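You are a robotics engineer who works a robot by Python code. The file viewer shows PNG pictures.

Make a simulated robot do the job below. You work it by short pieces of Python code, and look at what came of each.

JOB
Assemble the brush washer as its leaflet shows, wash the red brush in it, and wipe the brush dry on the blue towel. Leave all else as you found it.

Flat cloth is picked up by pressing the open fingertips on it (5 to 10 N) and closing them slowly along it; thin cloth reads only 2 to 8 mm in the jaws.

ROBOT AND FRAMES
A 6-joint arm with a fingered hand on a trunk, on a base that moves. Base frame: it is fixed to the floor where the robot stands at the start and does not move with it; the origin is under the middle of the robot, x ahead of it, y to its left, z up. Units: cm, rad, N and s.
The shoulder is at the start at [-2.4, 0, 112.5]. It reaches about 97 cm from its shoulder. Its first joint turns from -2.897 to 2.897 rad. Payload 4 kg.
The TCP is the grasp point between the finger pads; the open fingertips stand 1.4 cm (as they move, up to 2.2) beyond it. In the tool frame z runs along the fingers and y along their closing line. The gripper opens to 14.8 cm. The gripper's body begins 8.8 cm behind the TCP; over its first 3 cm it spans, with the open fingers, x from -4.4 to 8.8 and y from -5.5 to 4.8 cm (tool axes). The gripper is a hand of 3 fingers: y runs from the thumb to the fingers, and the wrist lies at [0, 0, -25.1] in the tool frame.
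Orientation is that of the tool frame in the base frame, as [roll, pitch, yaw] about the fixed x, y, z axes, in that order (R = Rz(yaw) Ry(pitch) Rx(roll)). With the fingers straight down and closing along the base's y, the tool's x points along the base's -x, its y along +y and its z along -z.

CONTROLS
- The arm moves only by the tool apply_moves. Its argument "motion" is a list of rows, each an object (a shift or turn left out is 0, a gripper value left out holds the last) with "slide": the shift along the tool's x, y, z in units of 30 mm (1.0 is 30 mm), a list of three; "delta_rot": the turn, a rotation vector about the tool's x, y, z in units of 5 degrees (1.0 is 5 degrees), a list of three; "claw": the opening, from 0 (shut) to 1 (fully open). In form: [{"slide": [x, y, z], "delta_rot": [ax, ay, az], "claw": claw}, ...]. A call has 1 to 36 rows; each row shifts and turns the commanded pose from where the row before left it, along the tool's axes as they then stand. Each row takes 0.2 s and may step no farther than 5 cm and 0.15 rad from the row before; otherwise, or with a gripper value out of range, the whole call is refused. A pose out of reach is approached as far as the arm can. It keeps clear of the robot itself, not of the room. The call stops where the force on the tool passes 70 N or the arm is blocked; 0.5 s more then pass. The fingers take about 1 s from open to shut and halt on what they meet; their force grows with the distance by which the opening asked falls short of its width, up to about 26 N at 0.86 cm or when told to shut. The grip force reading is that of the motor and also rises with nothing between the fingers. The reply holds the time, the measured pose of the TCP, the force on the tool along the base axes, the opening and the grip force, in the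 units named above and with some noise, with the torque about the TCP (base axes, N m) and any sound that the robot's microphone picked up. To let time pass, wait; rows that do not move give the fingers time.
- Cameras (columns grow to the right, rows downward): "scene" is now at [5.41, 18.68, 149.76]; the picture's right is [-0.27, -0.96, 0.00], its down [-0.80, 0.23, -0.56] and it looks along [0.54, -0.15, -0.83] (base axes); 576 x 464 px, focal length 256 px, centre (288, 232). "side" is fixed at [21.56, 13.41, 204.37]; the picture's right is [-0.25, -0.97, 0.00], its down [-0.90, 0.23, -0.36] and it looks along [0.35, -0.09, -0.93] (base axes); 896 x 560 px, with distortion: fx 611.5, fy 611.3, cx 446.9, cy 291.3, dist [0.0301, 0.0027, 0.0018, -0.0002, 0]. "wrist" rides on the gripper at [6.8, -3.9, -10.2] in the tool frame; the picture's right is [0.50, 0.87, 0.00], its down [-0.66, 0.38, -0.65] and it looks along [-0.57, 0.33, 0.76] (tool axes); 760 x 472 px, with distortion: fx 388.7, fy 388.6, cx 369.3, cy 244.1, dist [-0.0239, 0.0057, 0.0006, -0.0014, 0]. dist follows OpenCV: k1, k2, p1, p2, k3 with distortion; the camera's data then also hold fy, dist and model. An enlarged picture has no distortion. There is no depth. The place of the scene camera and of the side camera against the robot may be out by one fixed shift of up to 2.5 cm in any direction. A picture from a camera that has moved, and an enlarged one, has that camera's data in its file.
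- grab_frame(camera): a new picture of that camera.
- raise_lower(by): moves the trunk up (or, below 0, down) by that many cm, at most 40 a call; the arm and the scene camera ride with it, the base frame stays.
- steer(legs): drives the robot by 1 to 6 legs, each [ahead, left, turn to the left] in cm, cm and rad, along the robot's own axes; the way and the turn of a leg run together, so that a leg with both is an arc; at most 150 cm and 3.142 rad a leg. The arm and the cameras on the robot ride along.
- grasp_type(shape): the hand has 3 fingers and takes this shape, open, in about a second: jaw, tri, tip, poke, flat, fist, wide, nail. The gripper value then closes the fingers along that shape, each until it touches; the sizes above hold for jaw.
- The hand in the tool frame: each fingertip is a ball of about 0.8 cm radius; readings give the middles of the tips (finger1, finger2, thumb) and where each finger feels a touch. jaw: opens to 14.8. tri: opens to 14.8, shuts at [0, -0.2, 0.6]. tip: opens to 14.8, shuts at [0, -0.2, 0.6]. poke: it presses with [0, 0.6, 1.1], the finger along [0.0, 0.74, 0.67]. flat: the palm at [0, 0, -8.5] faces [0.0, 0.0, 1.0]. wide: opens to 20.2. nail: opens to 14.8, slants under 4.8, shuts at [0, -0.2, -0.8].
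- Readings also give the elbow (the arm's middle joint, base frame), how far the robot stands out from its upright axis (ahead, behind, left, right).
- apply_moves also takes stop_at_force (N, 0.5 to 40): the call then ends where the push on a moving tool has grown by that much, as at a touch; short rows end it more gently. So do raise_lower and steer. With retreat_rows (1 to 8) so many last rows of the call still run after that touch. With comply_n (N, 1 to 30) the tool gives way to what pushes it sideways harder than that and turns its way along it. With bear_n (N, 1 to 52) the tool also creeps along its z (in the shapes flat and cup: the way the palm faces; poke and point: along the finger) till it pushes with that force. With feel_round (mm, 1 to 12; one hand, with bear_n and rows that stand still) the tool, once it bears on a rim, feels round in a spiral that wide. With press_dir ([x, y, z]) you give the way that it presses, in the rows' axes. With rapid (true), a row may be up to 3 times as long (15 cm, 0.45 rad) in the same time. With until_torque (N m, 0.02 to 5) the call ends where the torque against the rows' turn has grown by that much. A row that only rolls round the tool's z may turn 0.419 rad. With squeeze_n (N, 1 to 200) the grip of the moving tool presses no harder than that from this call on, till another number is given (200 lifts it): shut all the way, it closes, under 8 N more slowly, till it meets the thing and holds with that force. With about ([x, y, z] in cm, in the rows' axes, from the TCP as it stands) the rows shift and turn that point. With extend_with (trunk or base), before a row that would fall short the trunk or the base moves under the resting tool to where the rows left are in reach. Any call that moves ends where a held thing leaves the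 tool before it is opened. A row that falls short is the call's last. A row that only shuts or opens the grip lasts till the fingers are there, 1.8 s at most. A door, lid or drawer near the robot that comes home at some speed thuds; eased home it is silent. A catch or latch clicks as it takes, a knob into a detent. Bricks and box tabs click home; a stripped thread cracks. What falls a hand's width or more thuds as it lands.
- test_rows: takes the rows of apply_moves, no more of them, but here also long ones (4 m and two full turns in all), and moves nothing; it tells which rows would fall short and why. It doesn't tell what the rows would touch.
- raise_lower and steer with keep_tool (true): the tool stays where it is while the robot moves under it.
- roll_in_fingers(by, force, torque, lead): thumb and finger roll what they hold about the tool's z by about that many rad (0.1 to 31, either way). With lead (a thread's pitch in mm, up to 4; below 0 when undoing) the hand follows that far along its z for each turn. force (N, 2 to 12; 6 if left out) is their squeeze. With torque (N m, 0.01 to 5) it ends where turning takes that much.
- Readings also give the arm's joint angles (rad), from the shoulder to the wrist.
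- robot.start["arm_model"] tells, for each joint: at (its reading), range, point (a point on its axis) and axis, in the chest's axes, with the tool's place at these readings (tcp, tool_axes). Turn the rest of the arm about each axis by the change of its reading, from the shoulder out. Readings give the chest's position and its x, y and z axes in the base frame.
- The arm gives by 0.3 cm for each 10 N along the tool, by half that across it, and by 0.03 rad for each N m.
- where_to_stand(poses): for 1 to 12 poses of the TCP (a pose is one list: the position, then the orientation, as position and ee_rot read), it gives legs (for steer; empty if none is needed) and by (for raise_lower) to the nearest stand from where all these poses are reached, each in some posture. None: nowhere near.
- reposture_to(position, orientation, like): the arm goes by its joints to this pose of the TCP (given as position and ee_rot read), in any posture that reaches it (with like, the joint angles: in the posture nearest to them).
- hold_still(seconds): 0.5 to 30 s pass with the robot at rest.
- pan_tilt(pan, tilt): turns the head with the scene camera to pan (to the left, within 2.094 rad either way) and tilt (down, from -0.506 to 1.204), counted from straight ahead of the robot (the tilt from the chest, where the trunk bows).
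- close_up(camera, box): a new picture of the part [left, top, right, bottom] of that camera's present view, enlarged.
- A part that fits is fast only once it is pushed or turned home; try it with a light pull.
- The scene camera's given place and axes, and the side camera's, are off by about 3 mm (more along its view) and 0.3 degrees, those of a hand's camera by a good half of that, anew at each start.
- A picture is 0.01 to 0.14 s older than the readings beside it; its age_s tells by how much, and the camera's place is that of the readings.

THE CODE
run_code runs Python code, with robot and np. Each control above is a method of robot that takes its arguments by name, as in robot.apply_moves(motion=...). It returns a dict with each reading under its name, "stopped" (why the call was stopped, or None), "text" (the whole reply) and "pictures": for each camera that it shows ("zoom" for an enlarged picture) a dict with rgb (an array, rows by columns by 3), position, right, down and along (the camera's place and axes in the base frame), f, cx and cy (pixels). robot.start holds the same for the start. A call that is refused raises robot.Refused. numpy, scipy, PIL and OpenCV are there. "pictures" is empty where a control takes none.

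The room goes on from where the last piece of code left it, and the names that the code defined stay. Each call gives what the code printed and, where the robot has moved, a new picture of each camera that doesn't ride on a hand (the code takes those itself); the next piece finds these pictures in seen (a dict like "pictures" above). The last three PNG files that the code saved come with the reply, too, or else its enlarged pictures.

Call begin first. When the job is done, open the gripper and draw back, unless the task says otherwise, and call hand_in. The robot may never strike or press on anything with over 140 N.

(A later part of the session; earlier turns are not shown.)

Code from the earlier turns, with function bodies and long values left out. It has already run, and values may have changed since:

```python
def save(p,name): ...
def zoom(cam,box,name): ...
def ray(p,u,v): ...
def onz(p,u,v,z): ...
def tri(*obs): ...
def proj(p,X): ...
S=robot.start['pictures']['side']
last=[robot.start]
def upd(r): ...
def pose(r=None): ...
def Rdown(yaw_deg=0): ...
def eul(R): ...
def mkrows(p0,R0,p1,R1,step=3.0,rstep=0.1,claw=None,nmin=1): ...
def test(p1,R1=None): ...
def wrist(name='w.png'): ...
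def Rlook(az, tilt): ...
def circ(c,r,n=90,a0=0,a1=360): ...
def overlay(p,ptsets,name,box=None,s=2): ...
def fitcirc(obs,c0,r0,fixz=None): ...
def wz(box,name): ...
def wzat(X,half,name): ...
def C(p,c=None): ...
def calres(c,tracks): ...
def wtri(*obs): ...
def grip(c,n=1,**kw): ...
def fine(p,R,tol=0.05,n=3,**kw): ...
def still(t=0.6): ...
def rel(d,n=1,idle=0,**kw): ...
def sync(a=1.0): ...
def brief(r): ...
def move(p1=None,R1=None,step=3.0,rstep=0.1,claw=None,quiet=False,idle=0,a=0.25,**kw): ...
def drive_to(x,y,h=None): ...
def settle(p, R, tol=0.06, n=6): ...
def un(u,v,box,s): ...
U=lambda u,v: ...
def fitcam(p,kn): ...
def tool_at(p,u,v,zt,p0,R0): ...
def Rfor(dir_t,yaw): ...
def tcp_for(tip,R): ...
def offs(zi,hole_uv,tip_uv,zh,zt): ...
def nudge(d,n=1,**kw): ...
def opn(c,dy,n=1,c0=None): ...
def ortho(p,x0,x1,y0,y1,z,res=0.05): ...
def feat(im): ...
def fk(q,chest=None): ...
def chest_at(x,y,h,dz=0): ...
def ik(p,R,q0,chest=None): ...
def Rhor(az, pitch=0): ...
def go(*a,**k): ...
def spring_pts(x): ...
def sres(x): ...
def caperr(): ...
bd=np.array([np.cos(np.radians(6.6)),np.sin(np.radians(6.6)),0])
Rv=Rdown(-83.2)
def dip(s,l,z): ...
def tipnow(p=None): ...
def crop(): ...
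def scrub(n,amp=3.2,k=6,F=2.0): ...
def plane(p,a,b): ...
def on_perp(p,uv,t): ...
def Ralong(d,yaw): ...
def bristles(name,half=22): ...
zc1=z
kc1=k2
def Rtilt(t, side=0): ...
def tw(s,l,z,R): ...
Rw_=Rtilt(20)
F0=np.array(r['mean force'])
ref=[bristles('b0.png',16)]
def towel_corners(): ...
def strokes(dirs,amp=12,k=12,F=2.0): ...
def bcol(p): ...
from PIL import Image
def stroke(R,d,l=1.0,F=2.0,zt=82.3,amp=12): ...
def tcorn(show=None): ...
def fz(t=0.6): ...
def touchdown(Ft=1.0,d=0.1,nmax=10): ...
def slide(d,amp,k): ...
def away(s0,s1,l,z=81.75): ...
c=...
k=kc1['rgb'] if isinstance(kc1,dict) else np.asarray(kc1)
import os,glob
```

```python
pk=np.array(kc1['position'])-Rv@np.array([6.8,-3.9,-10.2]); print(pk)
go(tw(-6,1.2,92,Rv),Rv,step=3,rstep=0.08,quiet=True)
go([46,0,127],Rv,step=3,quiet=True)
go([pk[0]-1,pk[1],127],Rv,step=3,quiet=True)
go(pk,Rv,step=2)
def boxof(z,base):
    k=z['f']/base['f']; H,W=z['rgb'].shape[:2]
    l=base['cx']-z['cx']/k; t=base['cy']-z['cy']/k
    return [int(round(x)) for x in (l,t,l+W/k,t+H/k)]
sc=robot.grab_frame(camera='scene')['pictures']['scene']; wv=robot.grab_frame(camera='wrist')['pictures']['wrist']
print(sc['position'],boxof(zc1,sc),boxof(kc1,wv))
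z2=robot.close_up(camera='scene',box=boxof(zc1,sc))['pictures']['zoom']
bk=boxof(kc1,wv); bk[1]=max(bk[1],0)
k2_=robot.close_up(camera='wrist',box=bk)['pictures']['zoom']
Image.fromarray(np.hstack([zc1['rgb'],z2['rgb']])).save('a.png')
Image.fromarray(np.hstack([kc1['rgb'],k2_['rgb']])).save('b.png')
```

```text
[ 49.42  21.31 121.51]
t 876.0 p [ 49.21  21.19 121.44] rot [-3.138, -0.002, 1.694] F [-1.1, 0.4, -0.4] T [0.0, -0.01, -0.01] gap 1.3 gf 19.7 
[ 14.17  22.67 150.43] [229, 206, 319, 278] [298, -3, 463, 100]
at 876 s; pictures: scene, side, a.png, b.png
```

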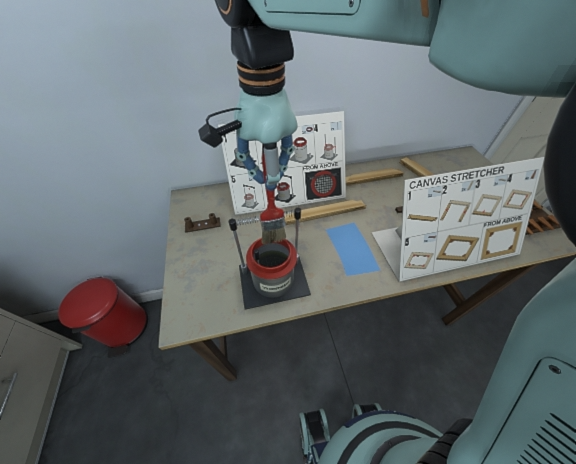

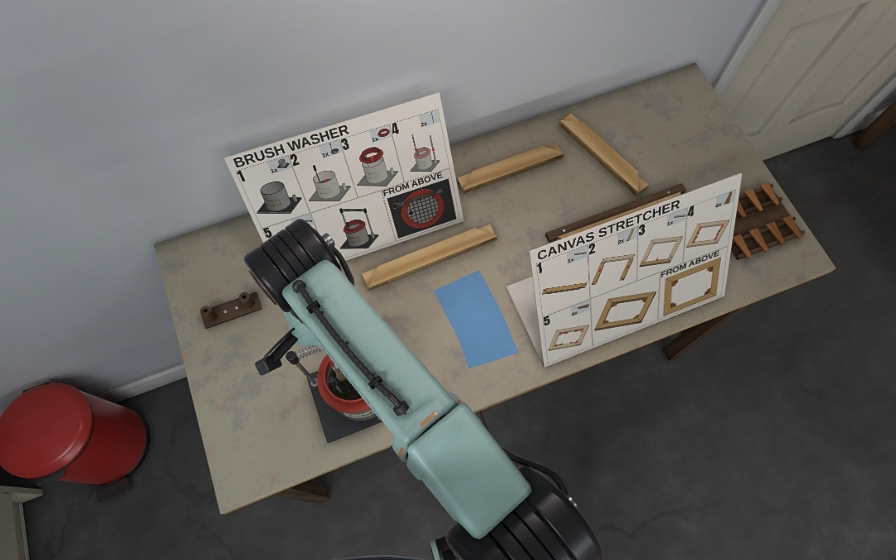

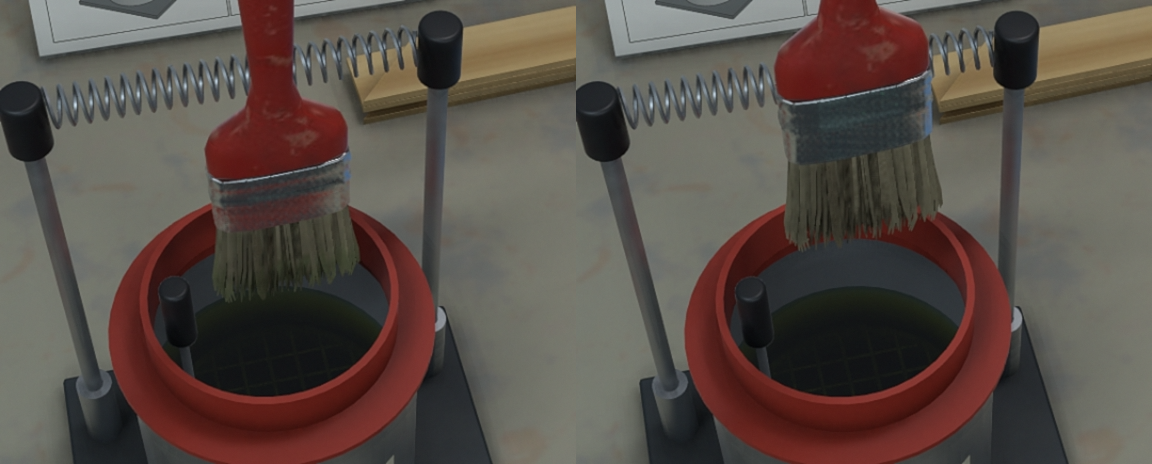

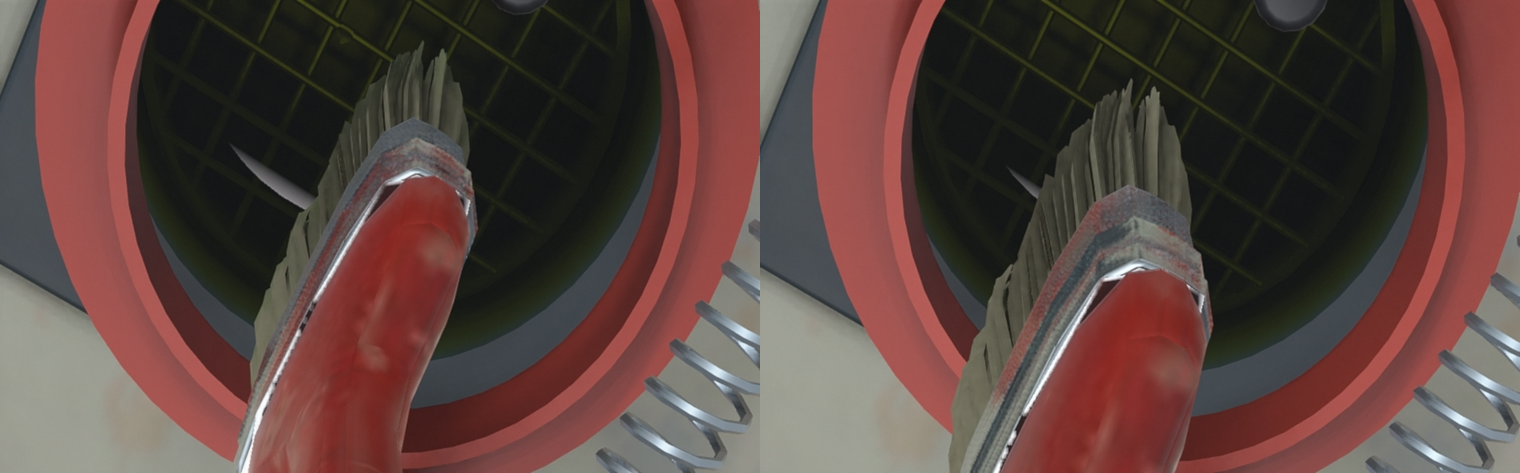

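```python
go(pk+[0,0,-3.6],Rv,step=1.5)
z2=robot.close_up(camera='scene',box=boxof(zc1,sc))['pictures']['zoom']
Image.fromarray(np.hstack([zc1['rgb'],z2['rgb']])).save('a.png')
for z in (zc1,z2):
    a=z['rgb'].astype(float)
    print('bristle',a[235:270,235:340].reshape(-1,3).mean(0).round(1),'table',a[200:260,480:560].reshape(-1,3).mean(0).round(1))
Image.fromarray(np.hstack([np.clip(z['rgb'][130:320,180:390].astype(float)*2,0,255).astype(np.uint8) for z in (zc1,z2)])).resize((1260,570),Image.LANCZOS).save('b.png')
go([pk[0]-1,pk[1],127],Rv,step=2)
```

```text
t 877.0 p [ 49.38  21.26 117.89] rot [-3.138, -0.001, 1.685] F [0.7, -0.9, -0.4] T [-0.01, -0.01, -0.01] gap 1.27 gf 20.4 
bristle [54.3 54.  42.8] table [112.4 112.6 102.8]
bristle [57.7 56.2 45.8] table [112.5 112.7 102.8]
t 878.3 p [ 48.36  21.21 127.16] rot [-3.139, -0.003, 1.685] F [0.4, -0.1, -1.2] T [0.0, 0.0, 0.01] gap 1.27 gf 20.0
at 878 s; pictures: scene, side, a.png, b.png
```

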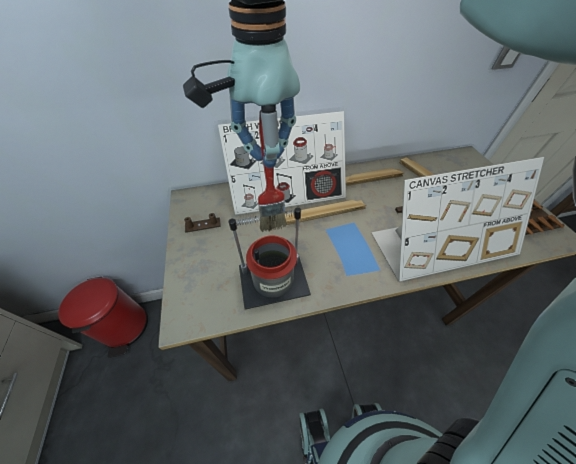

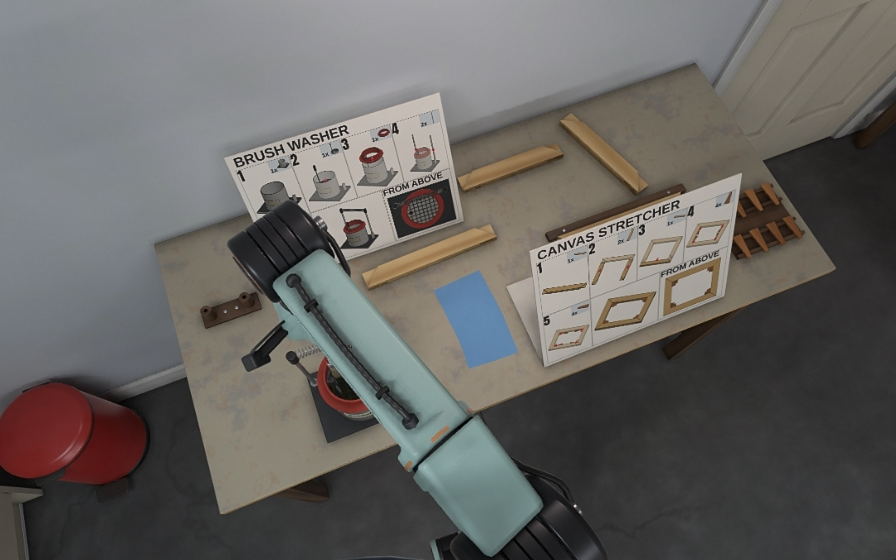

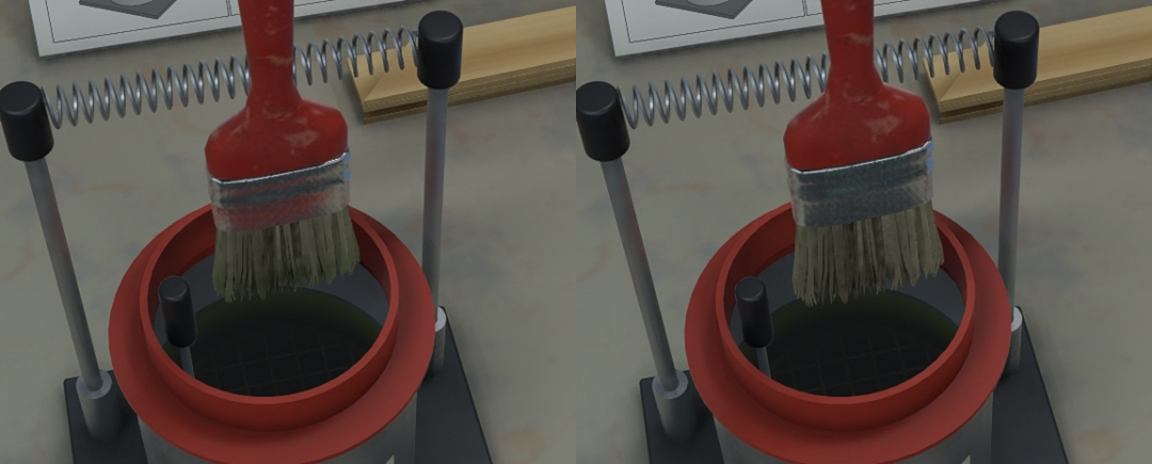

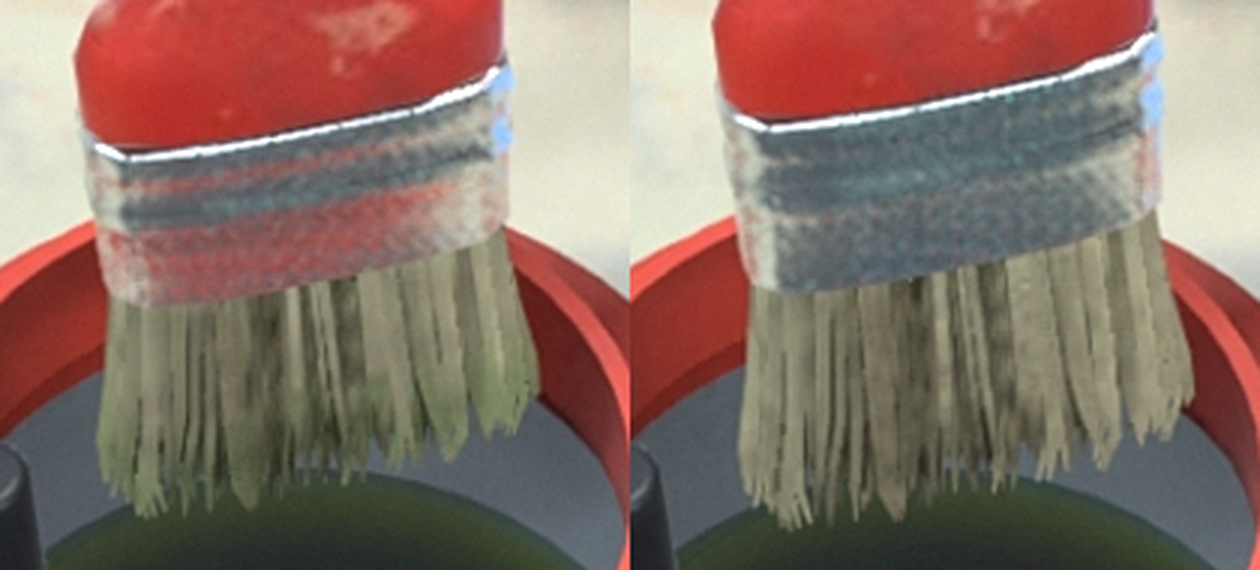

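```python
names=['bAz','bB','b2','k1','k2','k3','g1','g2z','zc','w0_','sz','e1']
tiles=[]
from PIL import ImageDraw
for n in names:
    im=Image.fromarray(globals()[n]['rgb']).resize((450,300)); ImageDraw.Draw(im).text((5,5),n,fill=(255,255,0)); tiles.append(np.array(im))
Image.fromarray(np.vstack([np.hstack(tiles[i:i+4]) for i in (0,4,8)])).save('a.png')
Image.fromarray(S['rgb'][260:400,380:540]).resize((960,840),Image.LANCZOS).save('b.png')
```

```text
at 878 s; pictures: a.png, b.png
```

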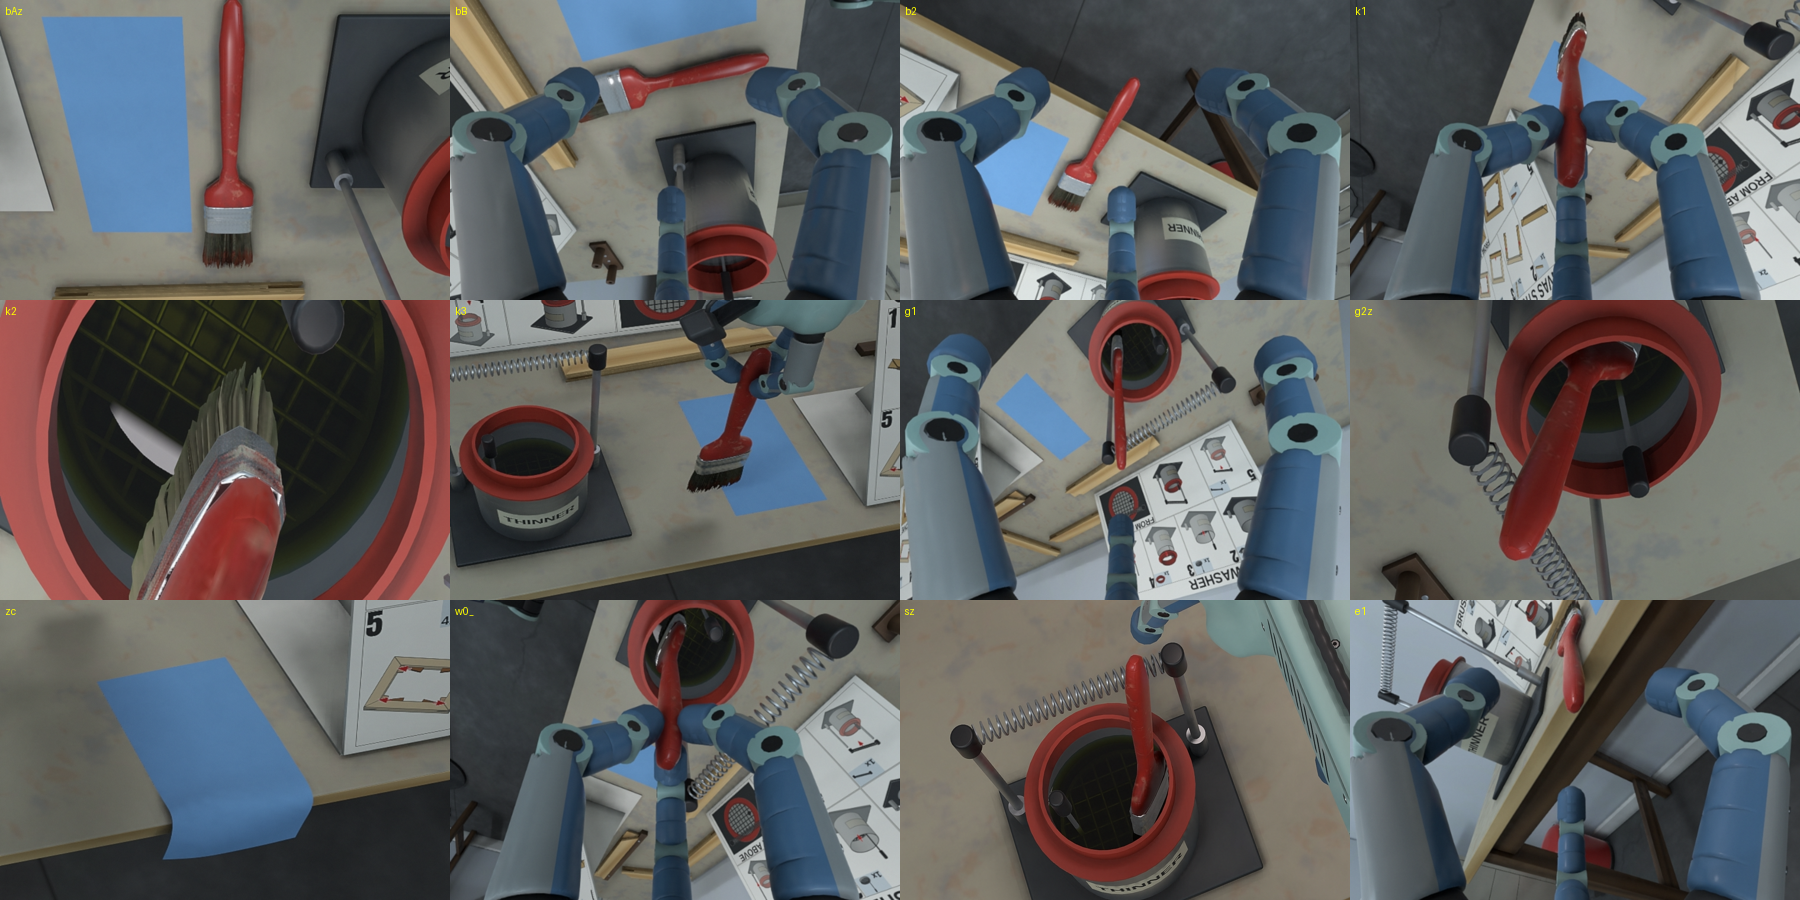

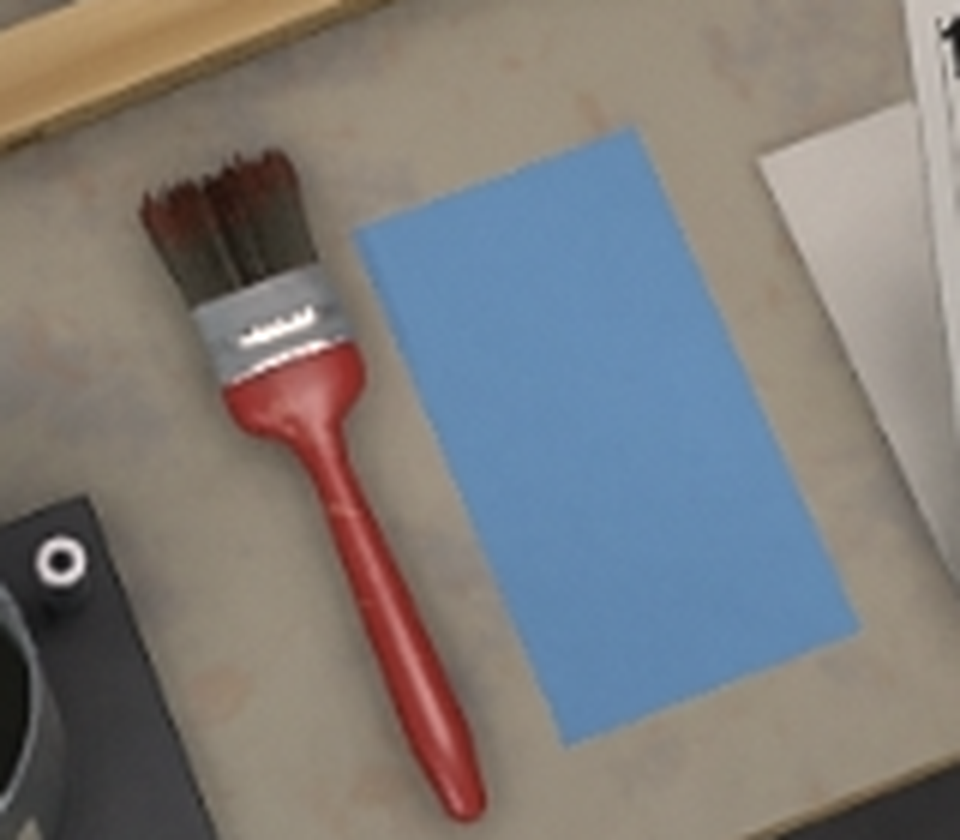

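```python
go([46,0,127],Rv,step=3,quiet=True)
go(tw(0,0.2,92,Rv),Rv,step=3,quiet=True)
go(tw(1,0.2,85,Rw_),Rw_,step=2.5,rstep=0.07,quiet=True)
c=tcorn(); print(c)
go(tw(1,0.2,82.2,Rw_),Rw_,step=0.7)
touchdown(0.9,nmax=8)
for i in range(4):
    slide(-1,1.5,3); c=tcorn('a.png'); print(c)
    if c[3][0]<-9.0 or c[0][0]<9.8: break
```

```text
[(11.7, 5.8), (12.6, -4.9), (-7.0, -5.5), (-6.7, 5.3)]
t 884.8 p [51.16 -4.89 99.62] rot [2.791, 0.001, 1.692] F [0.4, -0.7, -0.6] T [0.01, 0.01, 0.04] gap 1.27 gf 19.5 
  z 99.63 F [-0.25 -0.08  0.05]
  z 99.52 F [0.   0.29 0.9 ]
  z 99.49 F [-0.63 -0.27  3.64]
  p [49.46 -4.81 99.37] F [-0.02  0.04  1.12] None [[0.97, 0.41, 0.49], [-1.0, 0.48, 0.55], [-0.07, -1.37, 0.52]]
[(11.9, 5.7), (12.3, -4.9), (-7.2, -5.4), (-6.7, 5.3)]
  p [47.91 -5.23 99.37] F [-1.04  0.08  2.16] None [[0.97, 0.41, 0.49], [-1.0, 0.48, 0.55], [-0.07, -1.37, 0.52]]
[(11.7, 5.6), (12.4, -5.1), (-7.3, -5.3), (-6.8, 5.2)]
  p [46.59 -5.24 99.42] F [-0.65 -0.16  2.33] None [[0.97, 0.41, 0.49], [-1.0, 0.48, 0.55], [-0.07, -1.37, 0.52]]
[(11.7, 5.6), (12.6, -4.8), (-1.5, -5.4), (-6.6, 5.2)]
  p [45.05 -5.46 99.28] F [-0.1   0.55  1.47] None [[0.97, 0.41, 0.49], [-1.0, 0.48, 0.55], [-0.07, -1.37, 0.52]]
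[(11.7, 5.5), (12.6, -4.8), (-2.9, -5.6), (-6.7, 5.3)]
at 894 s; pictures: scene, side, a.png
```

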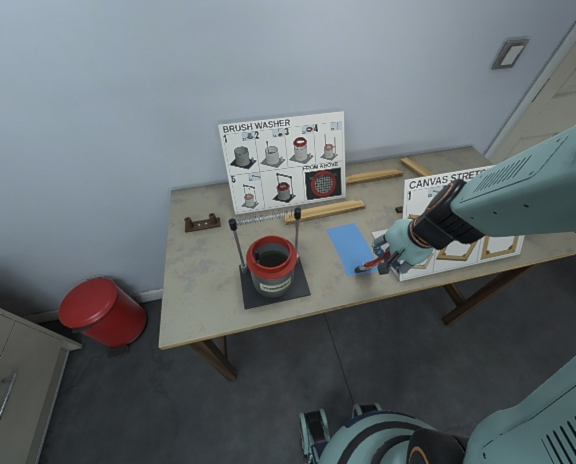

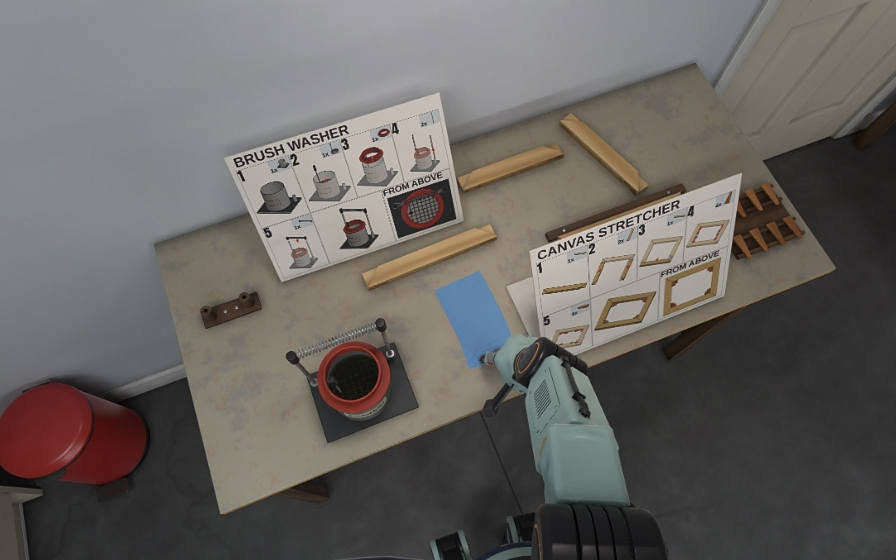

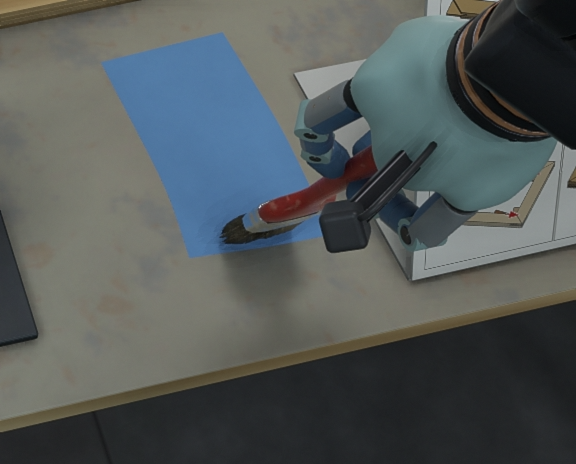

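```python
go(pose()[0]+[0,0,2.5],step=1,quiet=True)
go(tw(9,0.8,85,Rw_),Rw_,step=2.5,quiet=True)
go(tw(9,0.8,82.25,Rw_),Rw_,step=0.7,quiet=True)
touchdown(0.7,nmax=8)
for i in range(4):
    slide(-1,3,3); c=tcorn('a.png'); print(c)
    if c[3][0]<-8.3 or c[0][0]<10.5: break
```

```text
z 99.5 F [ 0.22 -0.05  0.43]
  z 99.42 F [-0.24 -0.1   0.47]
  z 99.38 F [-0.21 -0.16  2.63]
  p [55.88 -3.71 99.3 ] F [-0.02 -0.02  0.86] None [[0.97, 0.41, 0.49], [-1.07, 0.39, 0.53], [-0.07, -1.37, 0.52]]
[(11.3, 5.8), (12.1, -4.0), (-7.5, -5.6), (-7.1, 4.9)]
  p [53.1  -3.95 99.4 ] F [-0.12 -0.08  0.89] None [[0.97, 0.41, 0.49], [-1.07, 0.39, 0.53], [-0.07, -1.37, 0.52]]
[(8.9, 5.4), (9.1, -5.5), (-10.7, -4.4), (-9.4, 6.0)]
at 904 s; pictures: scene, side, a.png
```

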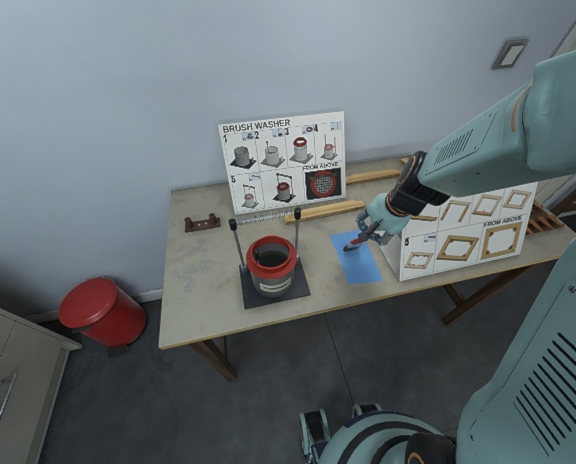

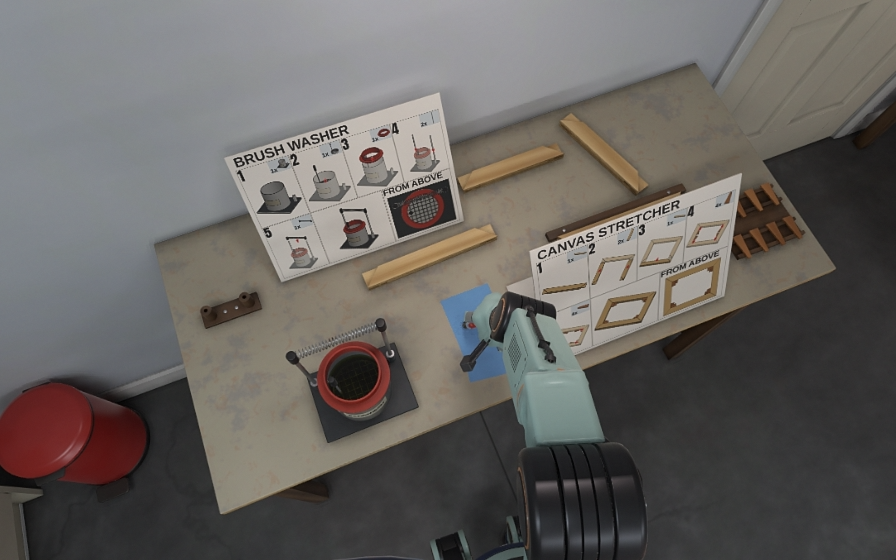

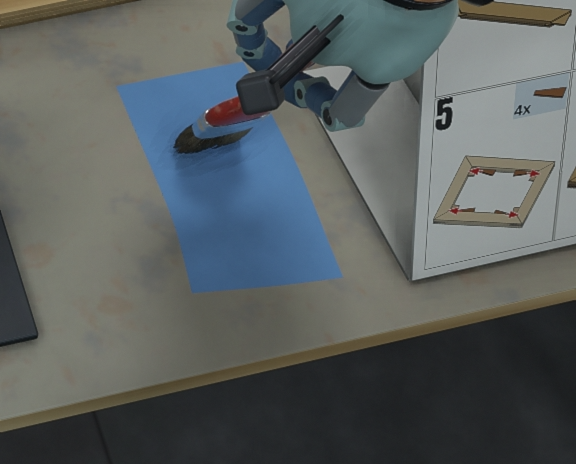

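```python
go(pose()[0]+[0,0,3],step=1,quiet=True)
go(tw(-6,4,94,Rv),Rv,step=2.5,rstep=0.07,quiet=True)
go([46,2,127.5],Rv,step=3)
print(tcorn('a.png'))
drive_to(-5,2.6,0)
drive_to(-5,36,0)
print(last[0]['joint angles'], last[0]['fingertips'])
```

```text
t 908.6 p [ 45.84   1.92 127.31] rot [-3.14, -0.002, 1.688] F [0.5, -0.2, -0.6] T [0.01, 0.0, -0.02] gap 1.27 gf 20.0 
[(9.1, 5.2), (7.6, -5.4), (-10.7, -4.5), (-9.4, 6.1)]
t 910.2 p [ 32.97   2.   127.37] rot [-3.14, -0.003, 1.688] F [0.4, -0.2, 0.3] T [0.0, -0.04, -0.02] gap 1.27 gf 19.9 
robot [-4.78, 2.49, 0.001]
t 913.6 p [ 32.93  35.42 127.15] rot [-3.138, -0.001, 1.677] F [0.3, 0.3, -0.7] T [-0.03, -0.02, -0.01] gap 1.27 gf 20.5 
robot [-4.98, 36.39, -0.011]
[0.021, -0.075, 0.0, 1.548, 0.005, 1.541, -0.136] [[0.97, 0.41, 0.49], [-1.07, 0.39, 0.53], [-0.07, -1.37, 0.52]]
at 914 s; pictures: scene, side, a.png
```

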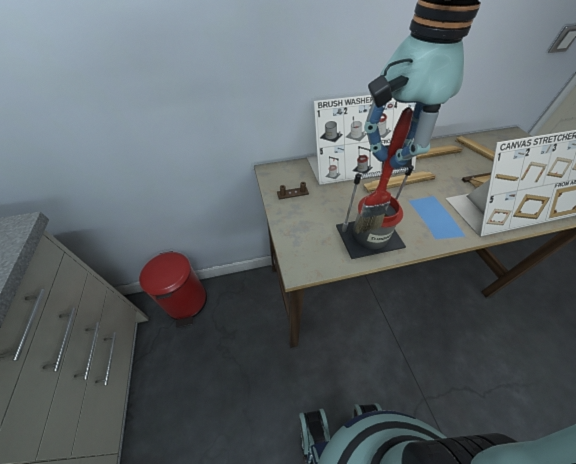

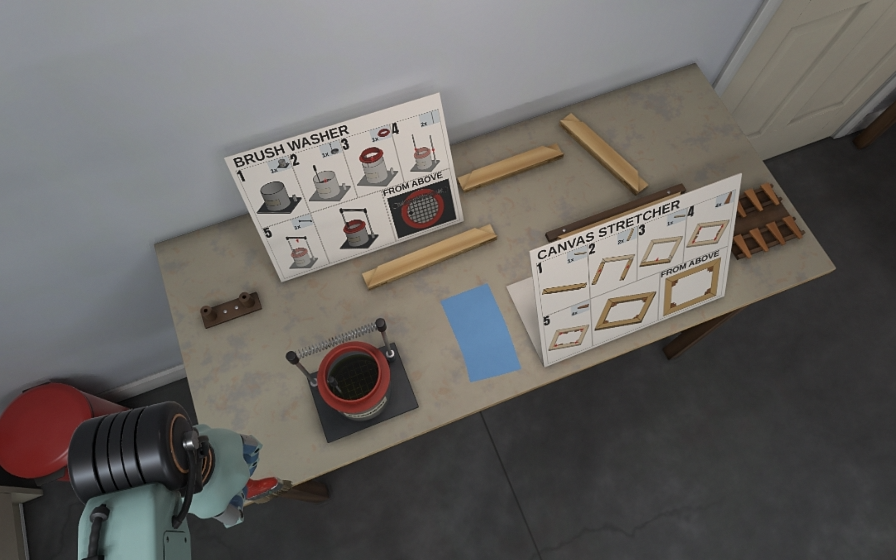

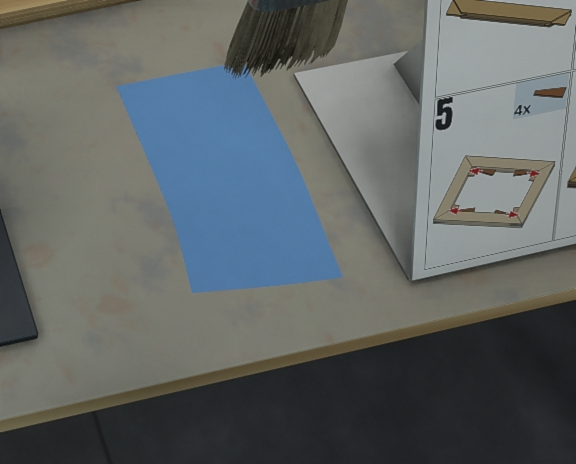

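```python
P_end=np.array([37.5,3.2,82.3])
def pp(pit):
    # tip kept ~2.5 cm above the table, TCP going back to the edge
    R=Rhor(6.8,pit)
    p=P_end+bd*(4.0*np.sin(np.radians(pit)))+[0,0,2.5+18.3*np.sin(np.radians(pit))]
    return p,R
way=[(np.array([36,4,122.]),Rv),(np.array([38,4,115.]),Rdown(-173.2)),(np.array([41,3.7,108.]),Rdown(-263.2))]+[pp(a) for a in (90,75,60,45,30,15,0)]+[(P_end,Rhor(6.8,0)),(P_end-bd*11,Rhor(6.8,0))]
def testway(way):
    p0,R0=pose(); rows=[]
    for p,R in way:
        rows+=mkrows(p0,R0,p,R,15,0.5); p0,R0=p,R
    print(len(rows)); r=robot.test_rows(motion=rows); print(r['text'])
testway(way)
print(np.round(Rhor(6.8,90)-Rdown(-263.2),3))
```

```text
20
every row is in reach
fingertips at the last pose, as now bent (base frame): [[27.3, 1.1, 82.0], [27.0, 3.1, 82.0], [27.2, 2.1, 83.8]]
[[ 0.  0.  0.]
 [ 0. -0.  0.]
 [ 0. -0.  0.]]
at 914 s; pictures: scene, side
```

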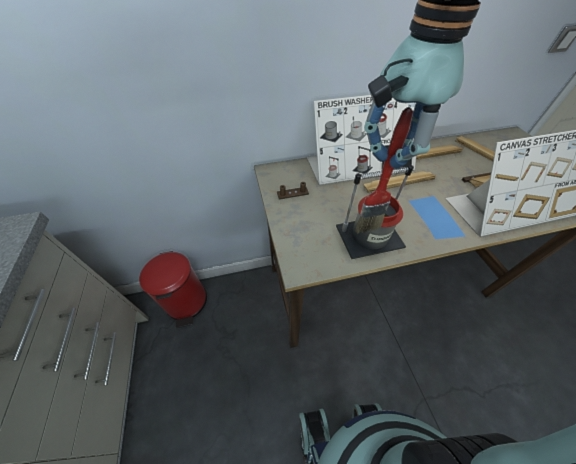

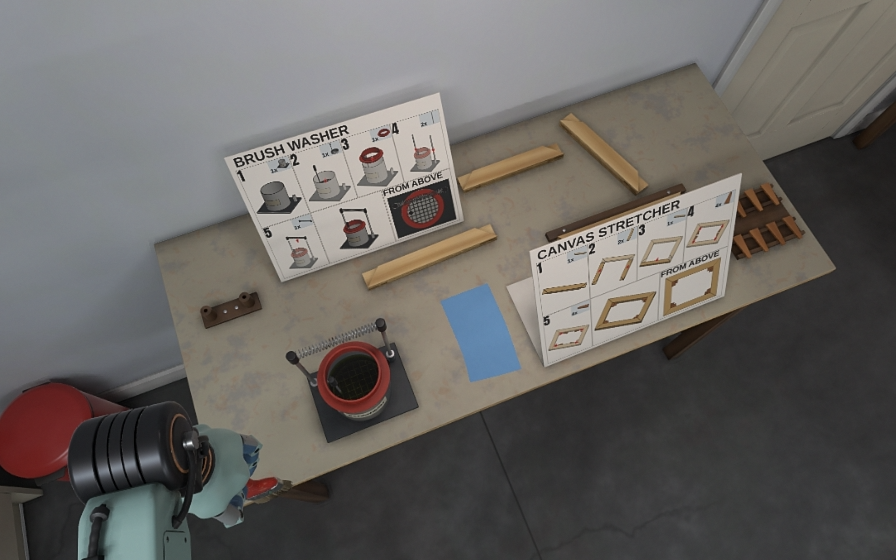

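```python
P_end=np.array([37.45,3.6,82.3])
upd(robot.pan_tilt(pan=-0.55,tilt=0.9)); sync()
go(*way[0],step=3,quiet=True)
go(*way[1],step=2,rstep=0.12,quiet=True)
go(*way[2],step=2,rstep=0.12)
print(last[0]['joint angles'])
for a in (90,75,60,45,30):
    go(*pp(a),step=1.5,rstep=0.06,quiet=True)
brief(last[0]); print(last[0]['joint angles'],last[0]['fingertips'])
w=wrist('a.png')
bristles('b.png',45)
```

```text
t 924.3 p [ 40.85   3.87 108.07] rot [-3.14, -0.005, -1.455] F [-0.2, -0.8, 0.0] T [0.03, 0.0, -0.02] gap 1.23 gf 19.7 
[0.614, 0.496, 0.0, 1.309, 0.08, 1.225, 2.381]
t 931.0 p [39.4   3.8  93.98] rot [-2.095, -0.001, -1.453] F [-0.6, -0.9, -0.5] T [-0.01, 0.05, -0.02] gap 1.24 gf 20.1 
[0.927, 0.66, 0.0, 2.054, 1.887, 1.0, 0.424] [[0.97, 0.41, 0.49], [-1.04, 0.23, 0.53], [-0.07, -1.37, 0.52]]
at 931 s; pictures: scene, side, a.png, b.png
```

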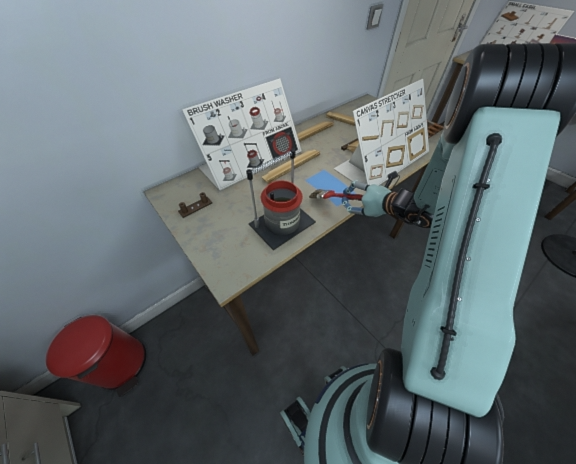

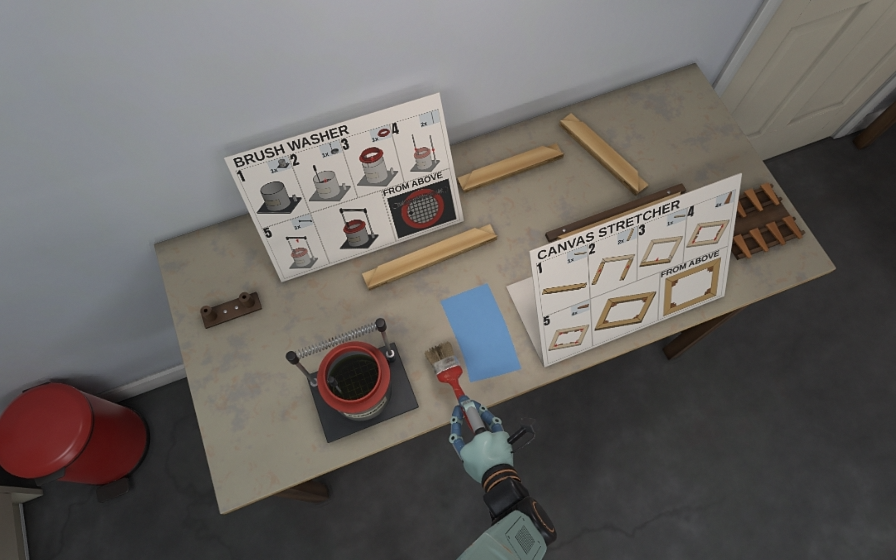

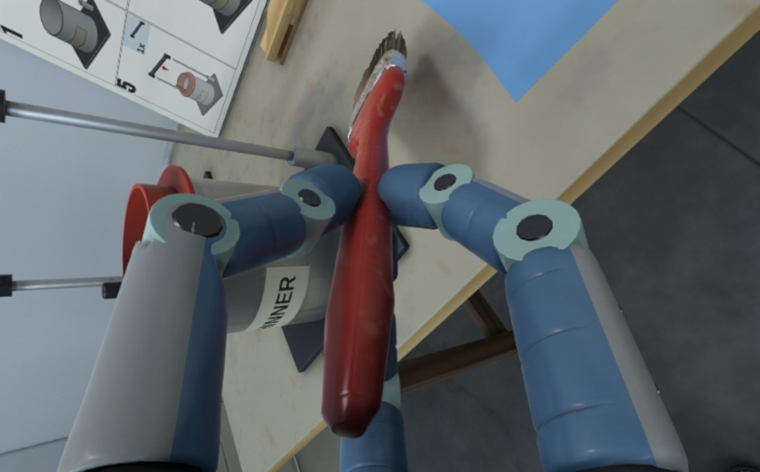

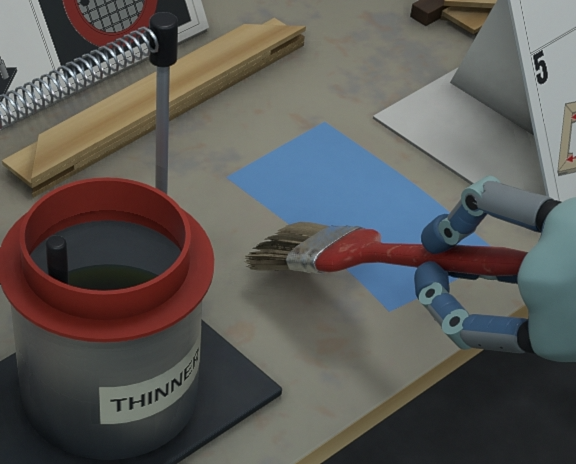

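```python
for a in (15,0):
    go(*pp(a),step=1.0,rstep=0.05,quiet=True)
brief(last[0]); print(last[0]['joint angles'],last[0]['fingertips']); print(fz())
w=wrist('a.png')
bristles('b.png',45)
zoom('side',[400,325,540,465],'c.png')
```

```text
t 934.1 p [37.55  3.55 84.8 ] rot [-1.57, -0.002, -1.456] F [0.0, 0.5, -0.8] T [-0.02, 0.06, 0.01] gap 1.24 gf 20.3 
[0.977, 1.216, 0.0, 1.848, 2.046, 1.669, 0.051] [[0.97, 0.41, 0.49], [-1.04, 0.23, 0.53], [-0.07, -1.37, 0.52]]
[-0.07  0.01 -0.02]
at 935 s; pictures: scene, side, a.png, b.png, c.png
```

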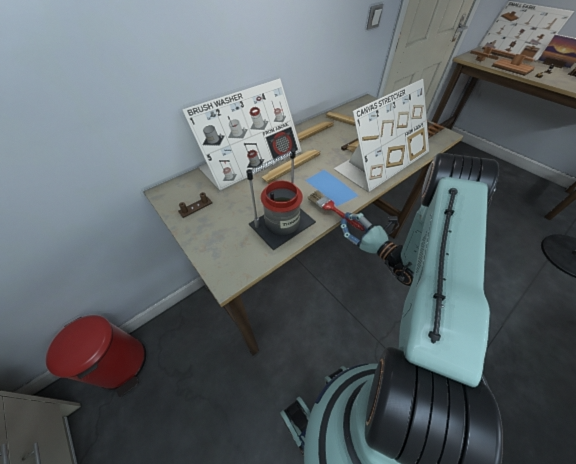

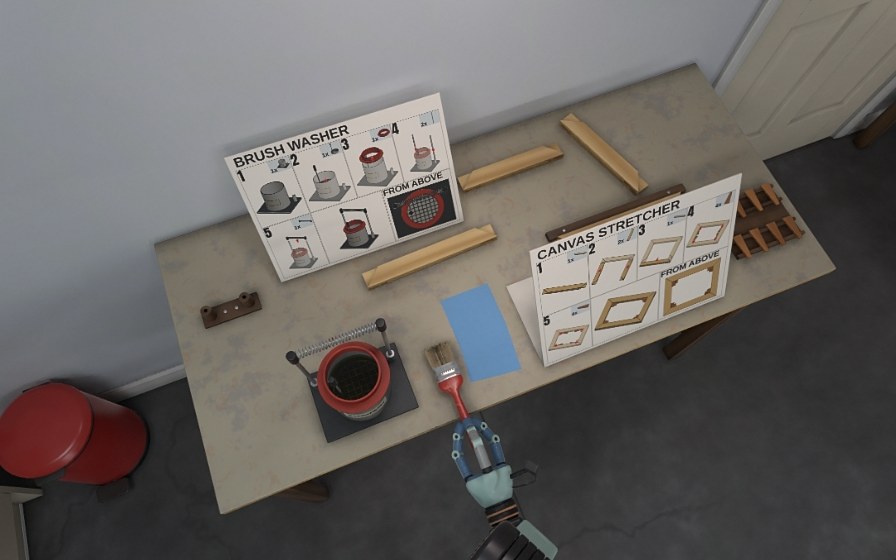

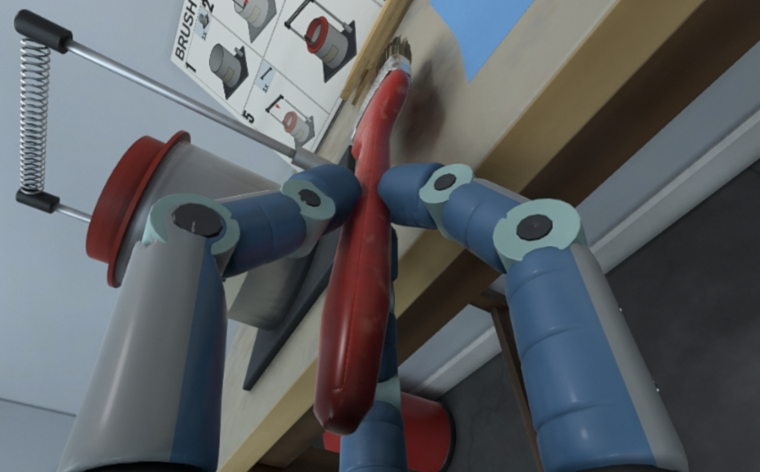

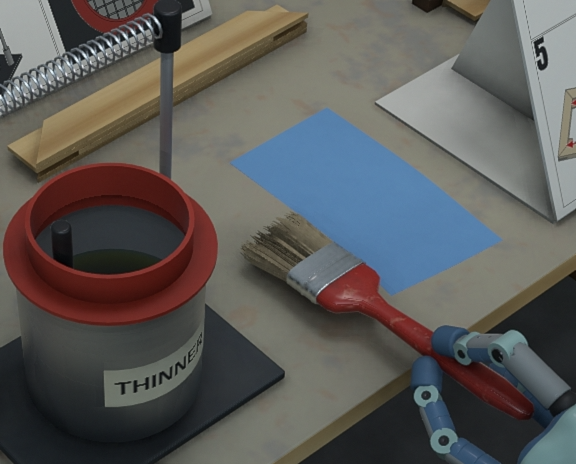

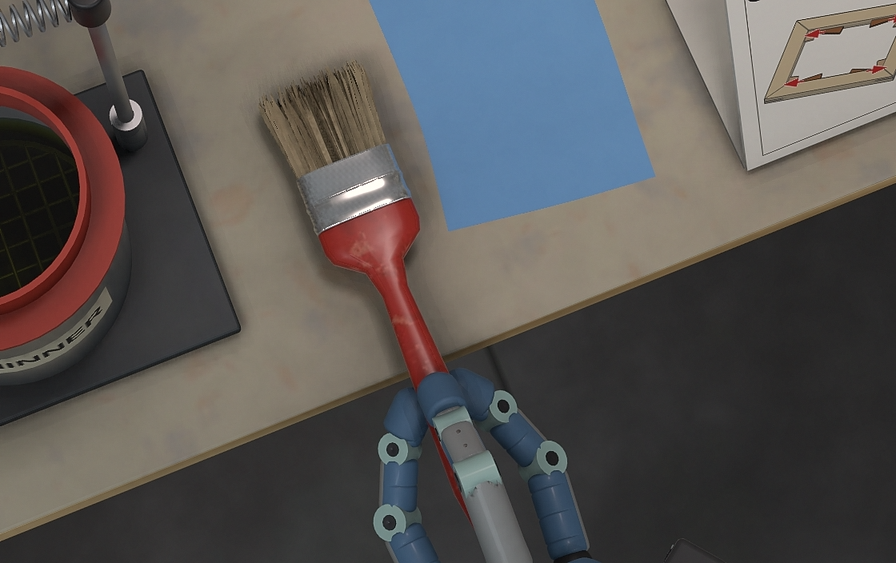

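```python
Rl=Rhor(6.8,0)
for z in (84.0,83.3,82.8,82.5,82.3):
    go([P_end[0],P_end[1],z],Rl,step=0.3,quiet=True)
    r=still(0.7); f=np.array(r['mean force'])-F0; print(pose()[0],f.round(2),r['torque'],r['fingertips'])
    if f[2]>1.5: break
w=wrist('a.png')
bristles('b.png',45)
zoom('side',[400,325,540,465],'c.png')
```

```text
[37.43  3.49 83.98] [-0.13  0.09 -0.14] [-0.03, 0.06, -0.03] [[0.97, 0.41, 0.49], [-1.04, 0.23, 0.53], [-0.07, -1.37, 0.52]]
[37.57  3.69 83.32] [ 0.01 -0.11  0.28] [-0.03, -0.01, 0.01] [[0.97, 0.41, 0.49], [-1.04, 0.23, 0.53], [-0.07, -1.37, 0.52]]
[37.5   3.71 82.8 ] [-0.04  0.18  0.79] [0.04, -0.06, -0.03] [[0.97, 0.41, 0.49], [-1.04, 0.23, 0.53], [-0.07, -1.37, 0.52]]
[37.39  3.62 82.59] [-0.07 -0.11  0.65] [0.02, -0.03, 0.01] [[0.97, 0.41, 0.49], [-1.04, 0.23, 0.53], [-0.07, -1.37, 0.52]]
[37.41  3.6  82.38] [-0.37 -0.07  0.94] [0.0, -0.03, 0.0] [[0.97, 0.41, 0.49], [-1.04, 0.23, 0.53], [-0.07, -1.37, 0.52]]
at 942 s; pictures: scene, side, a.png, b.png, c.png
```

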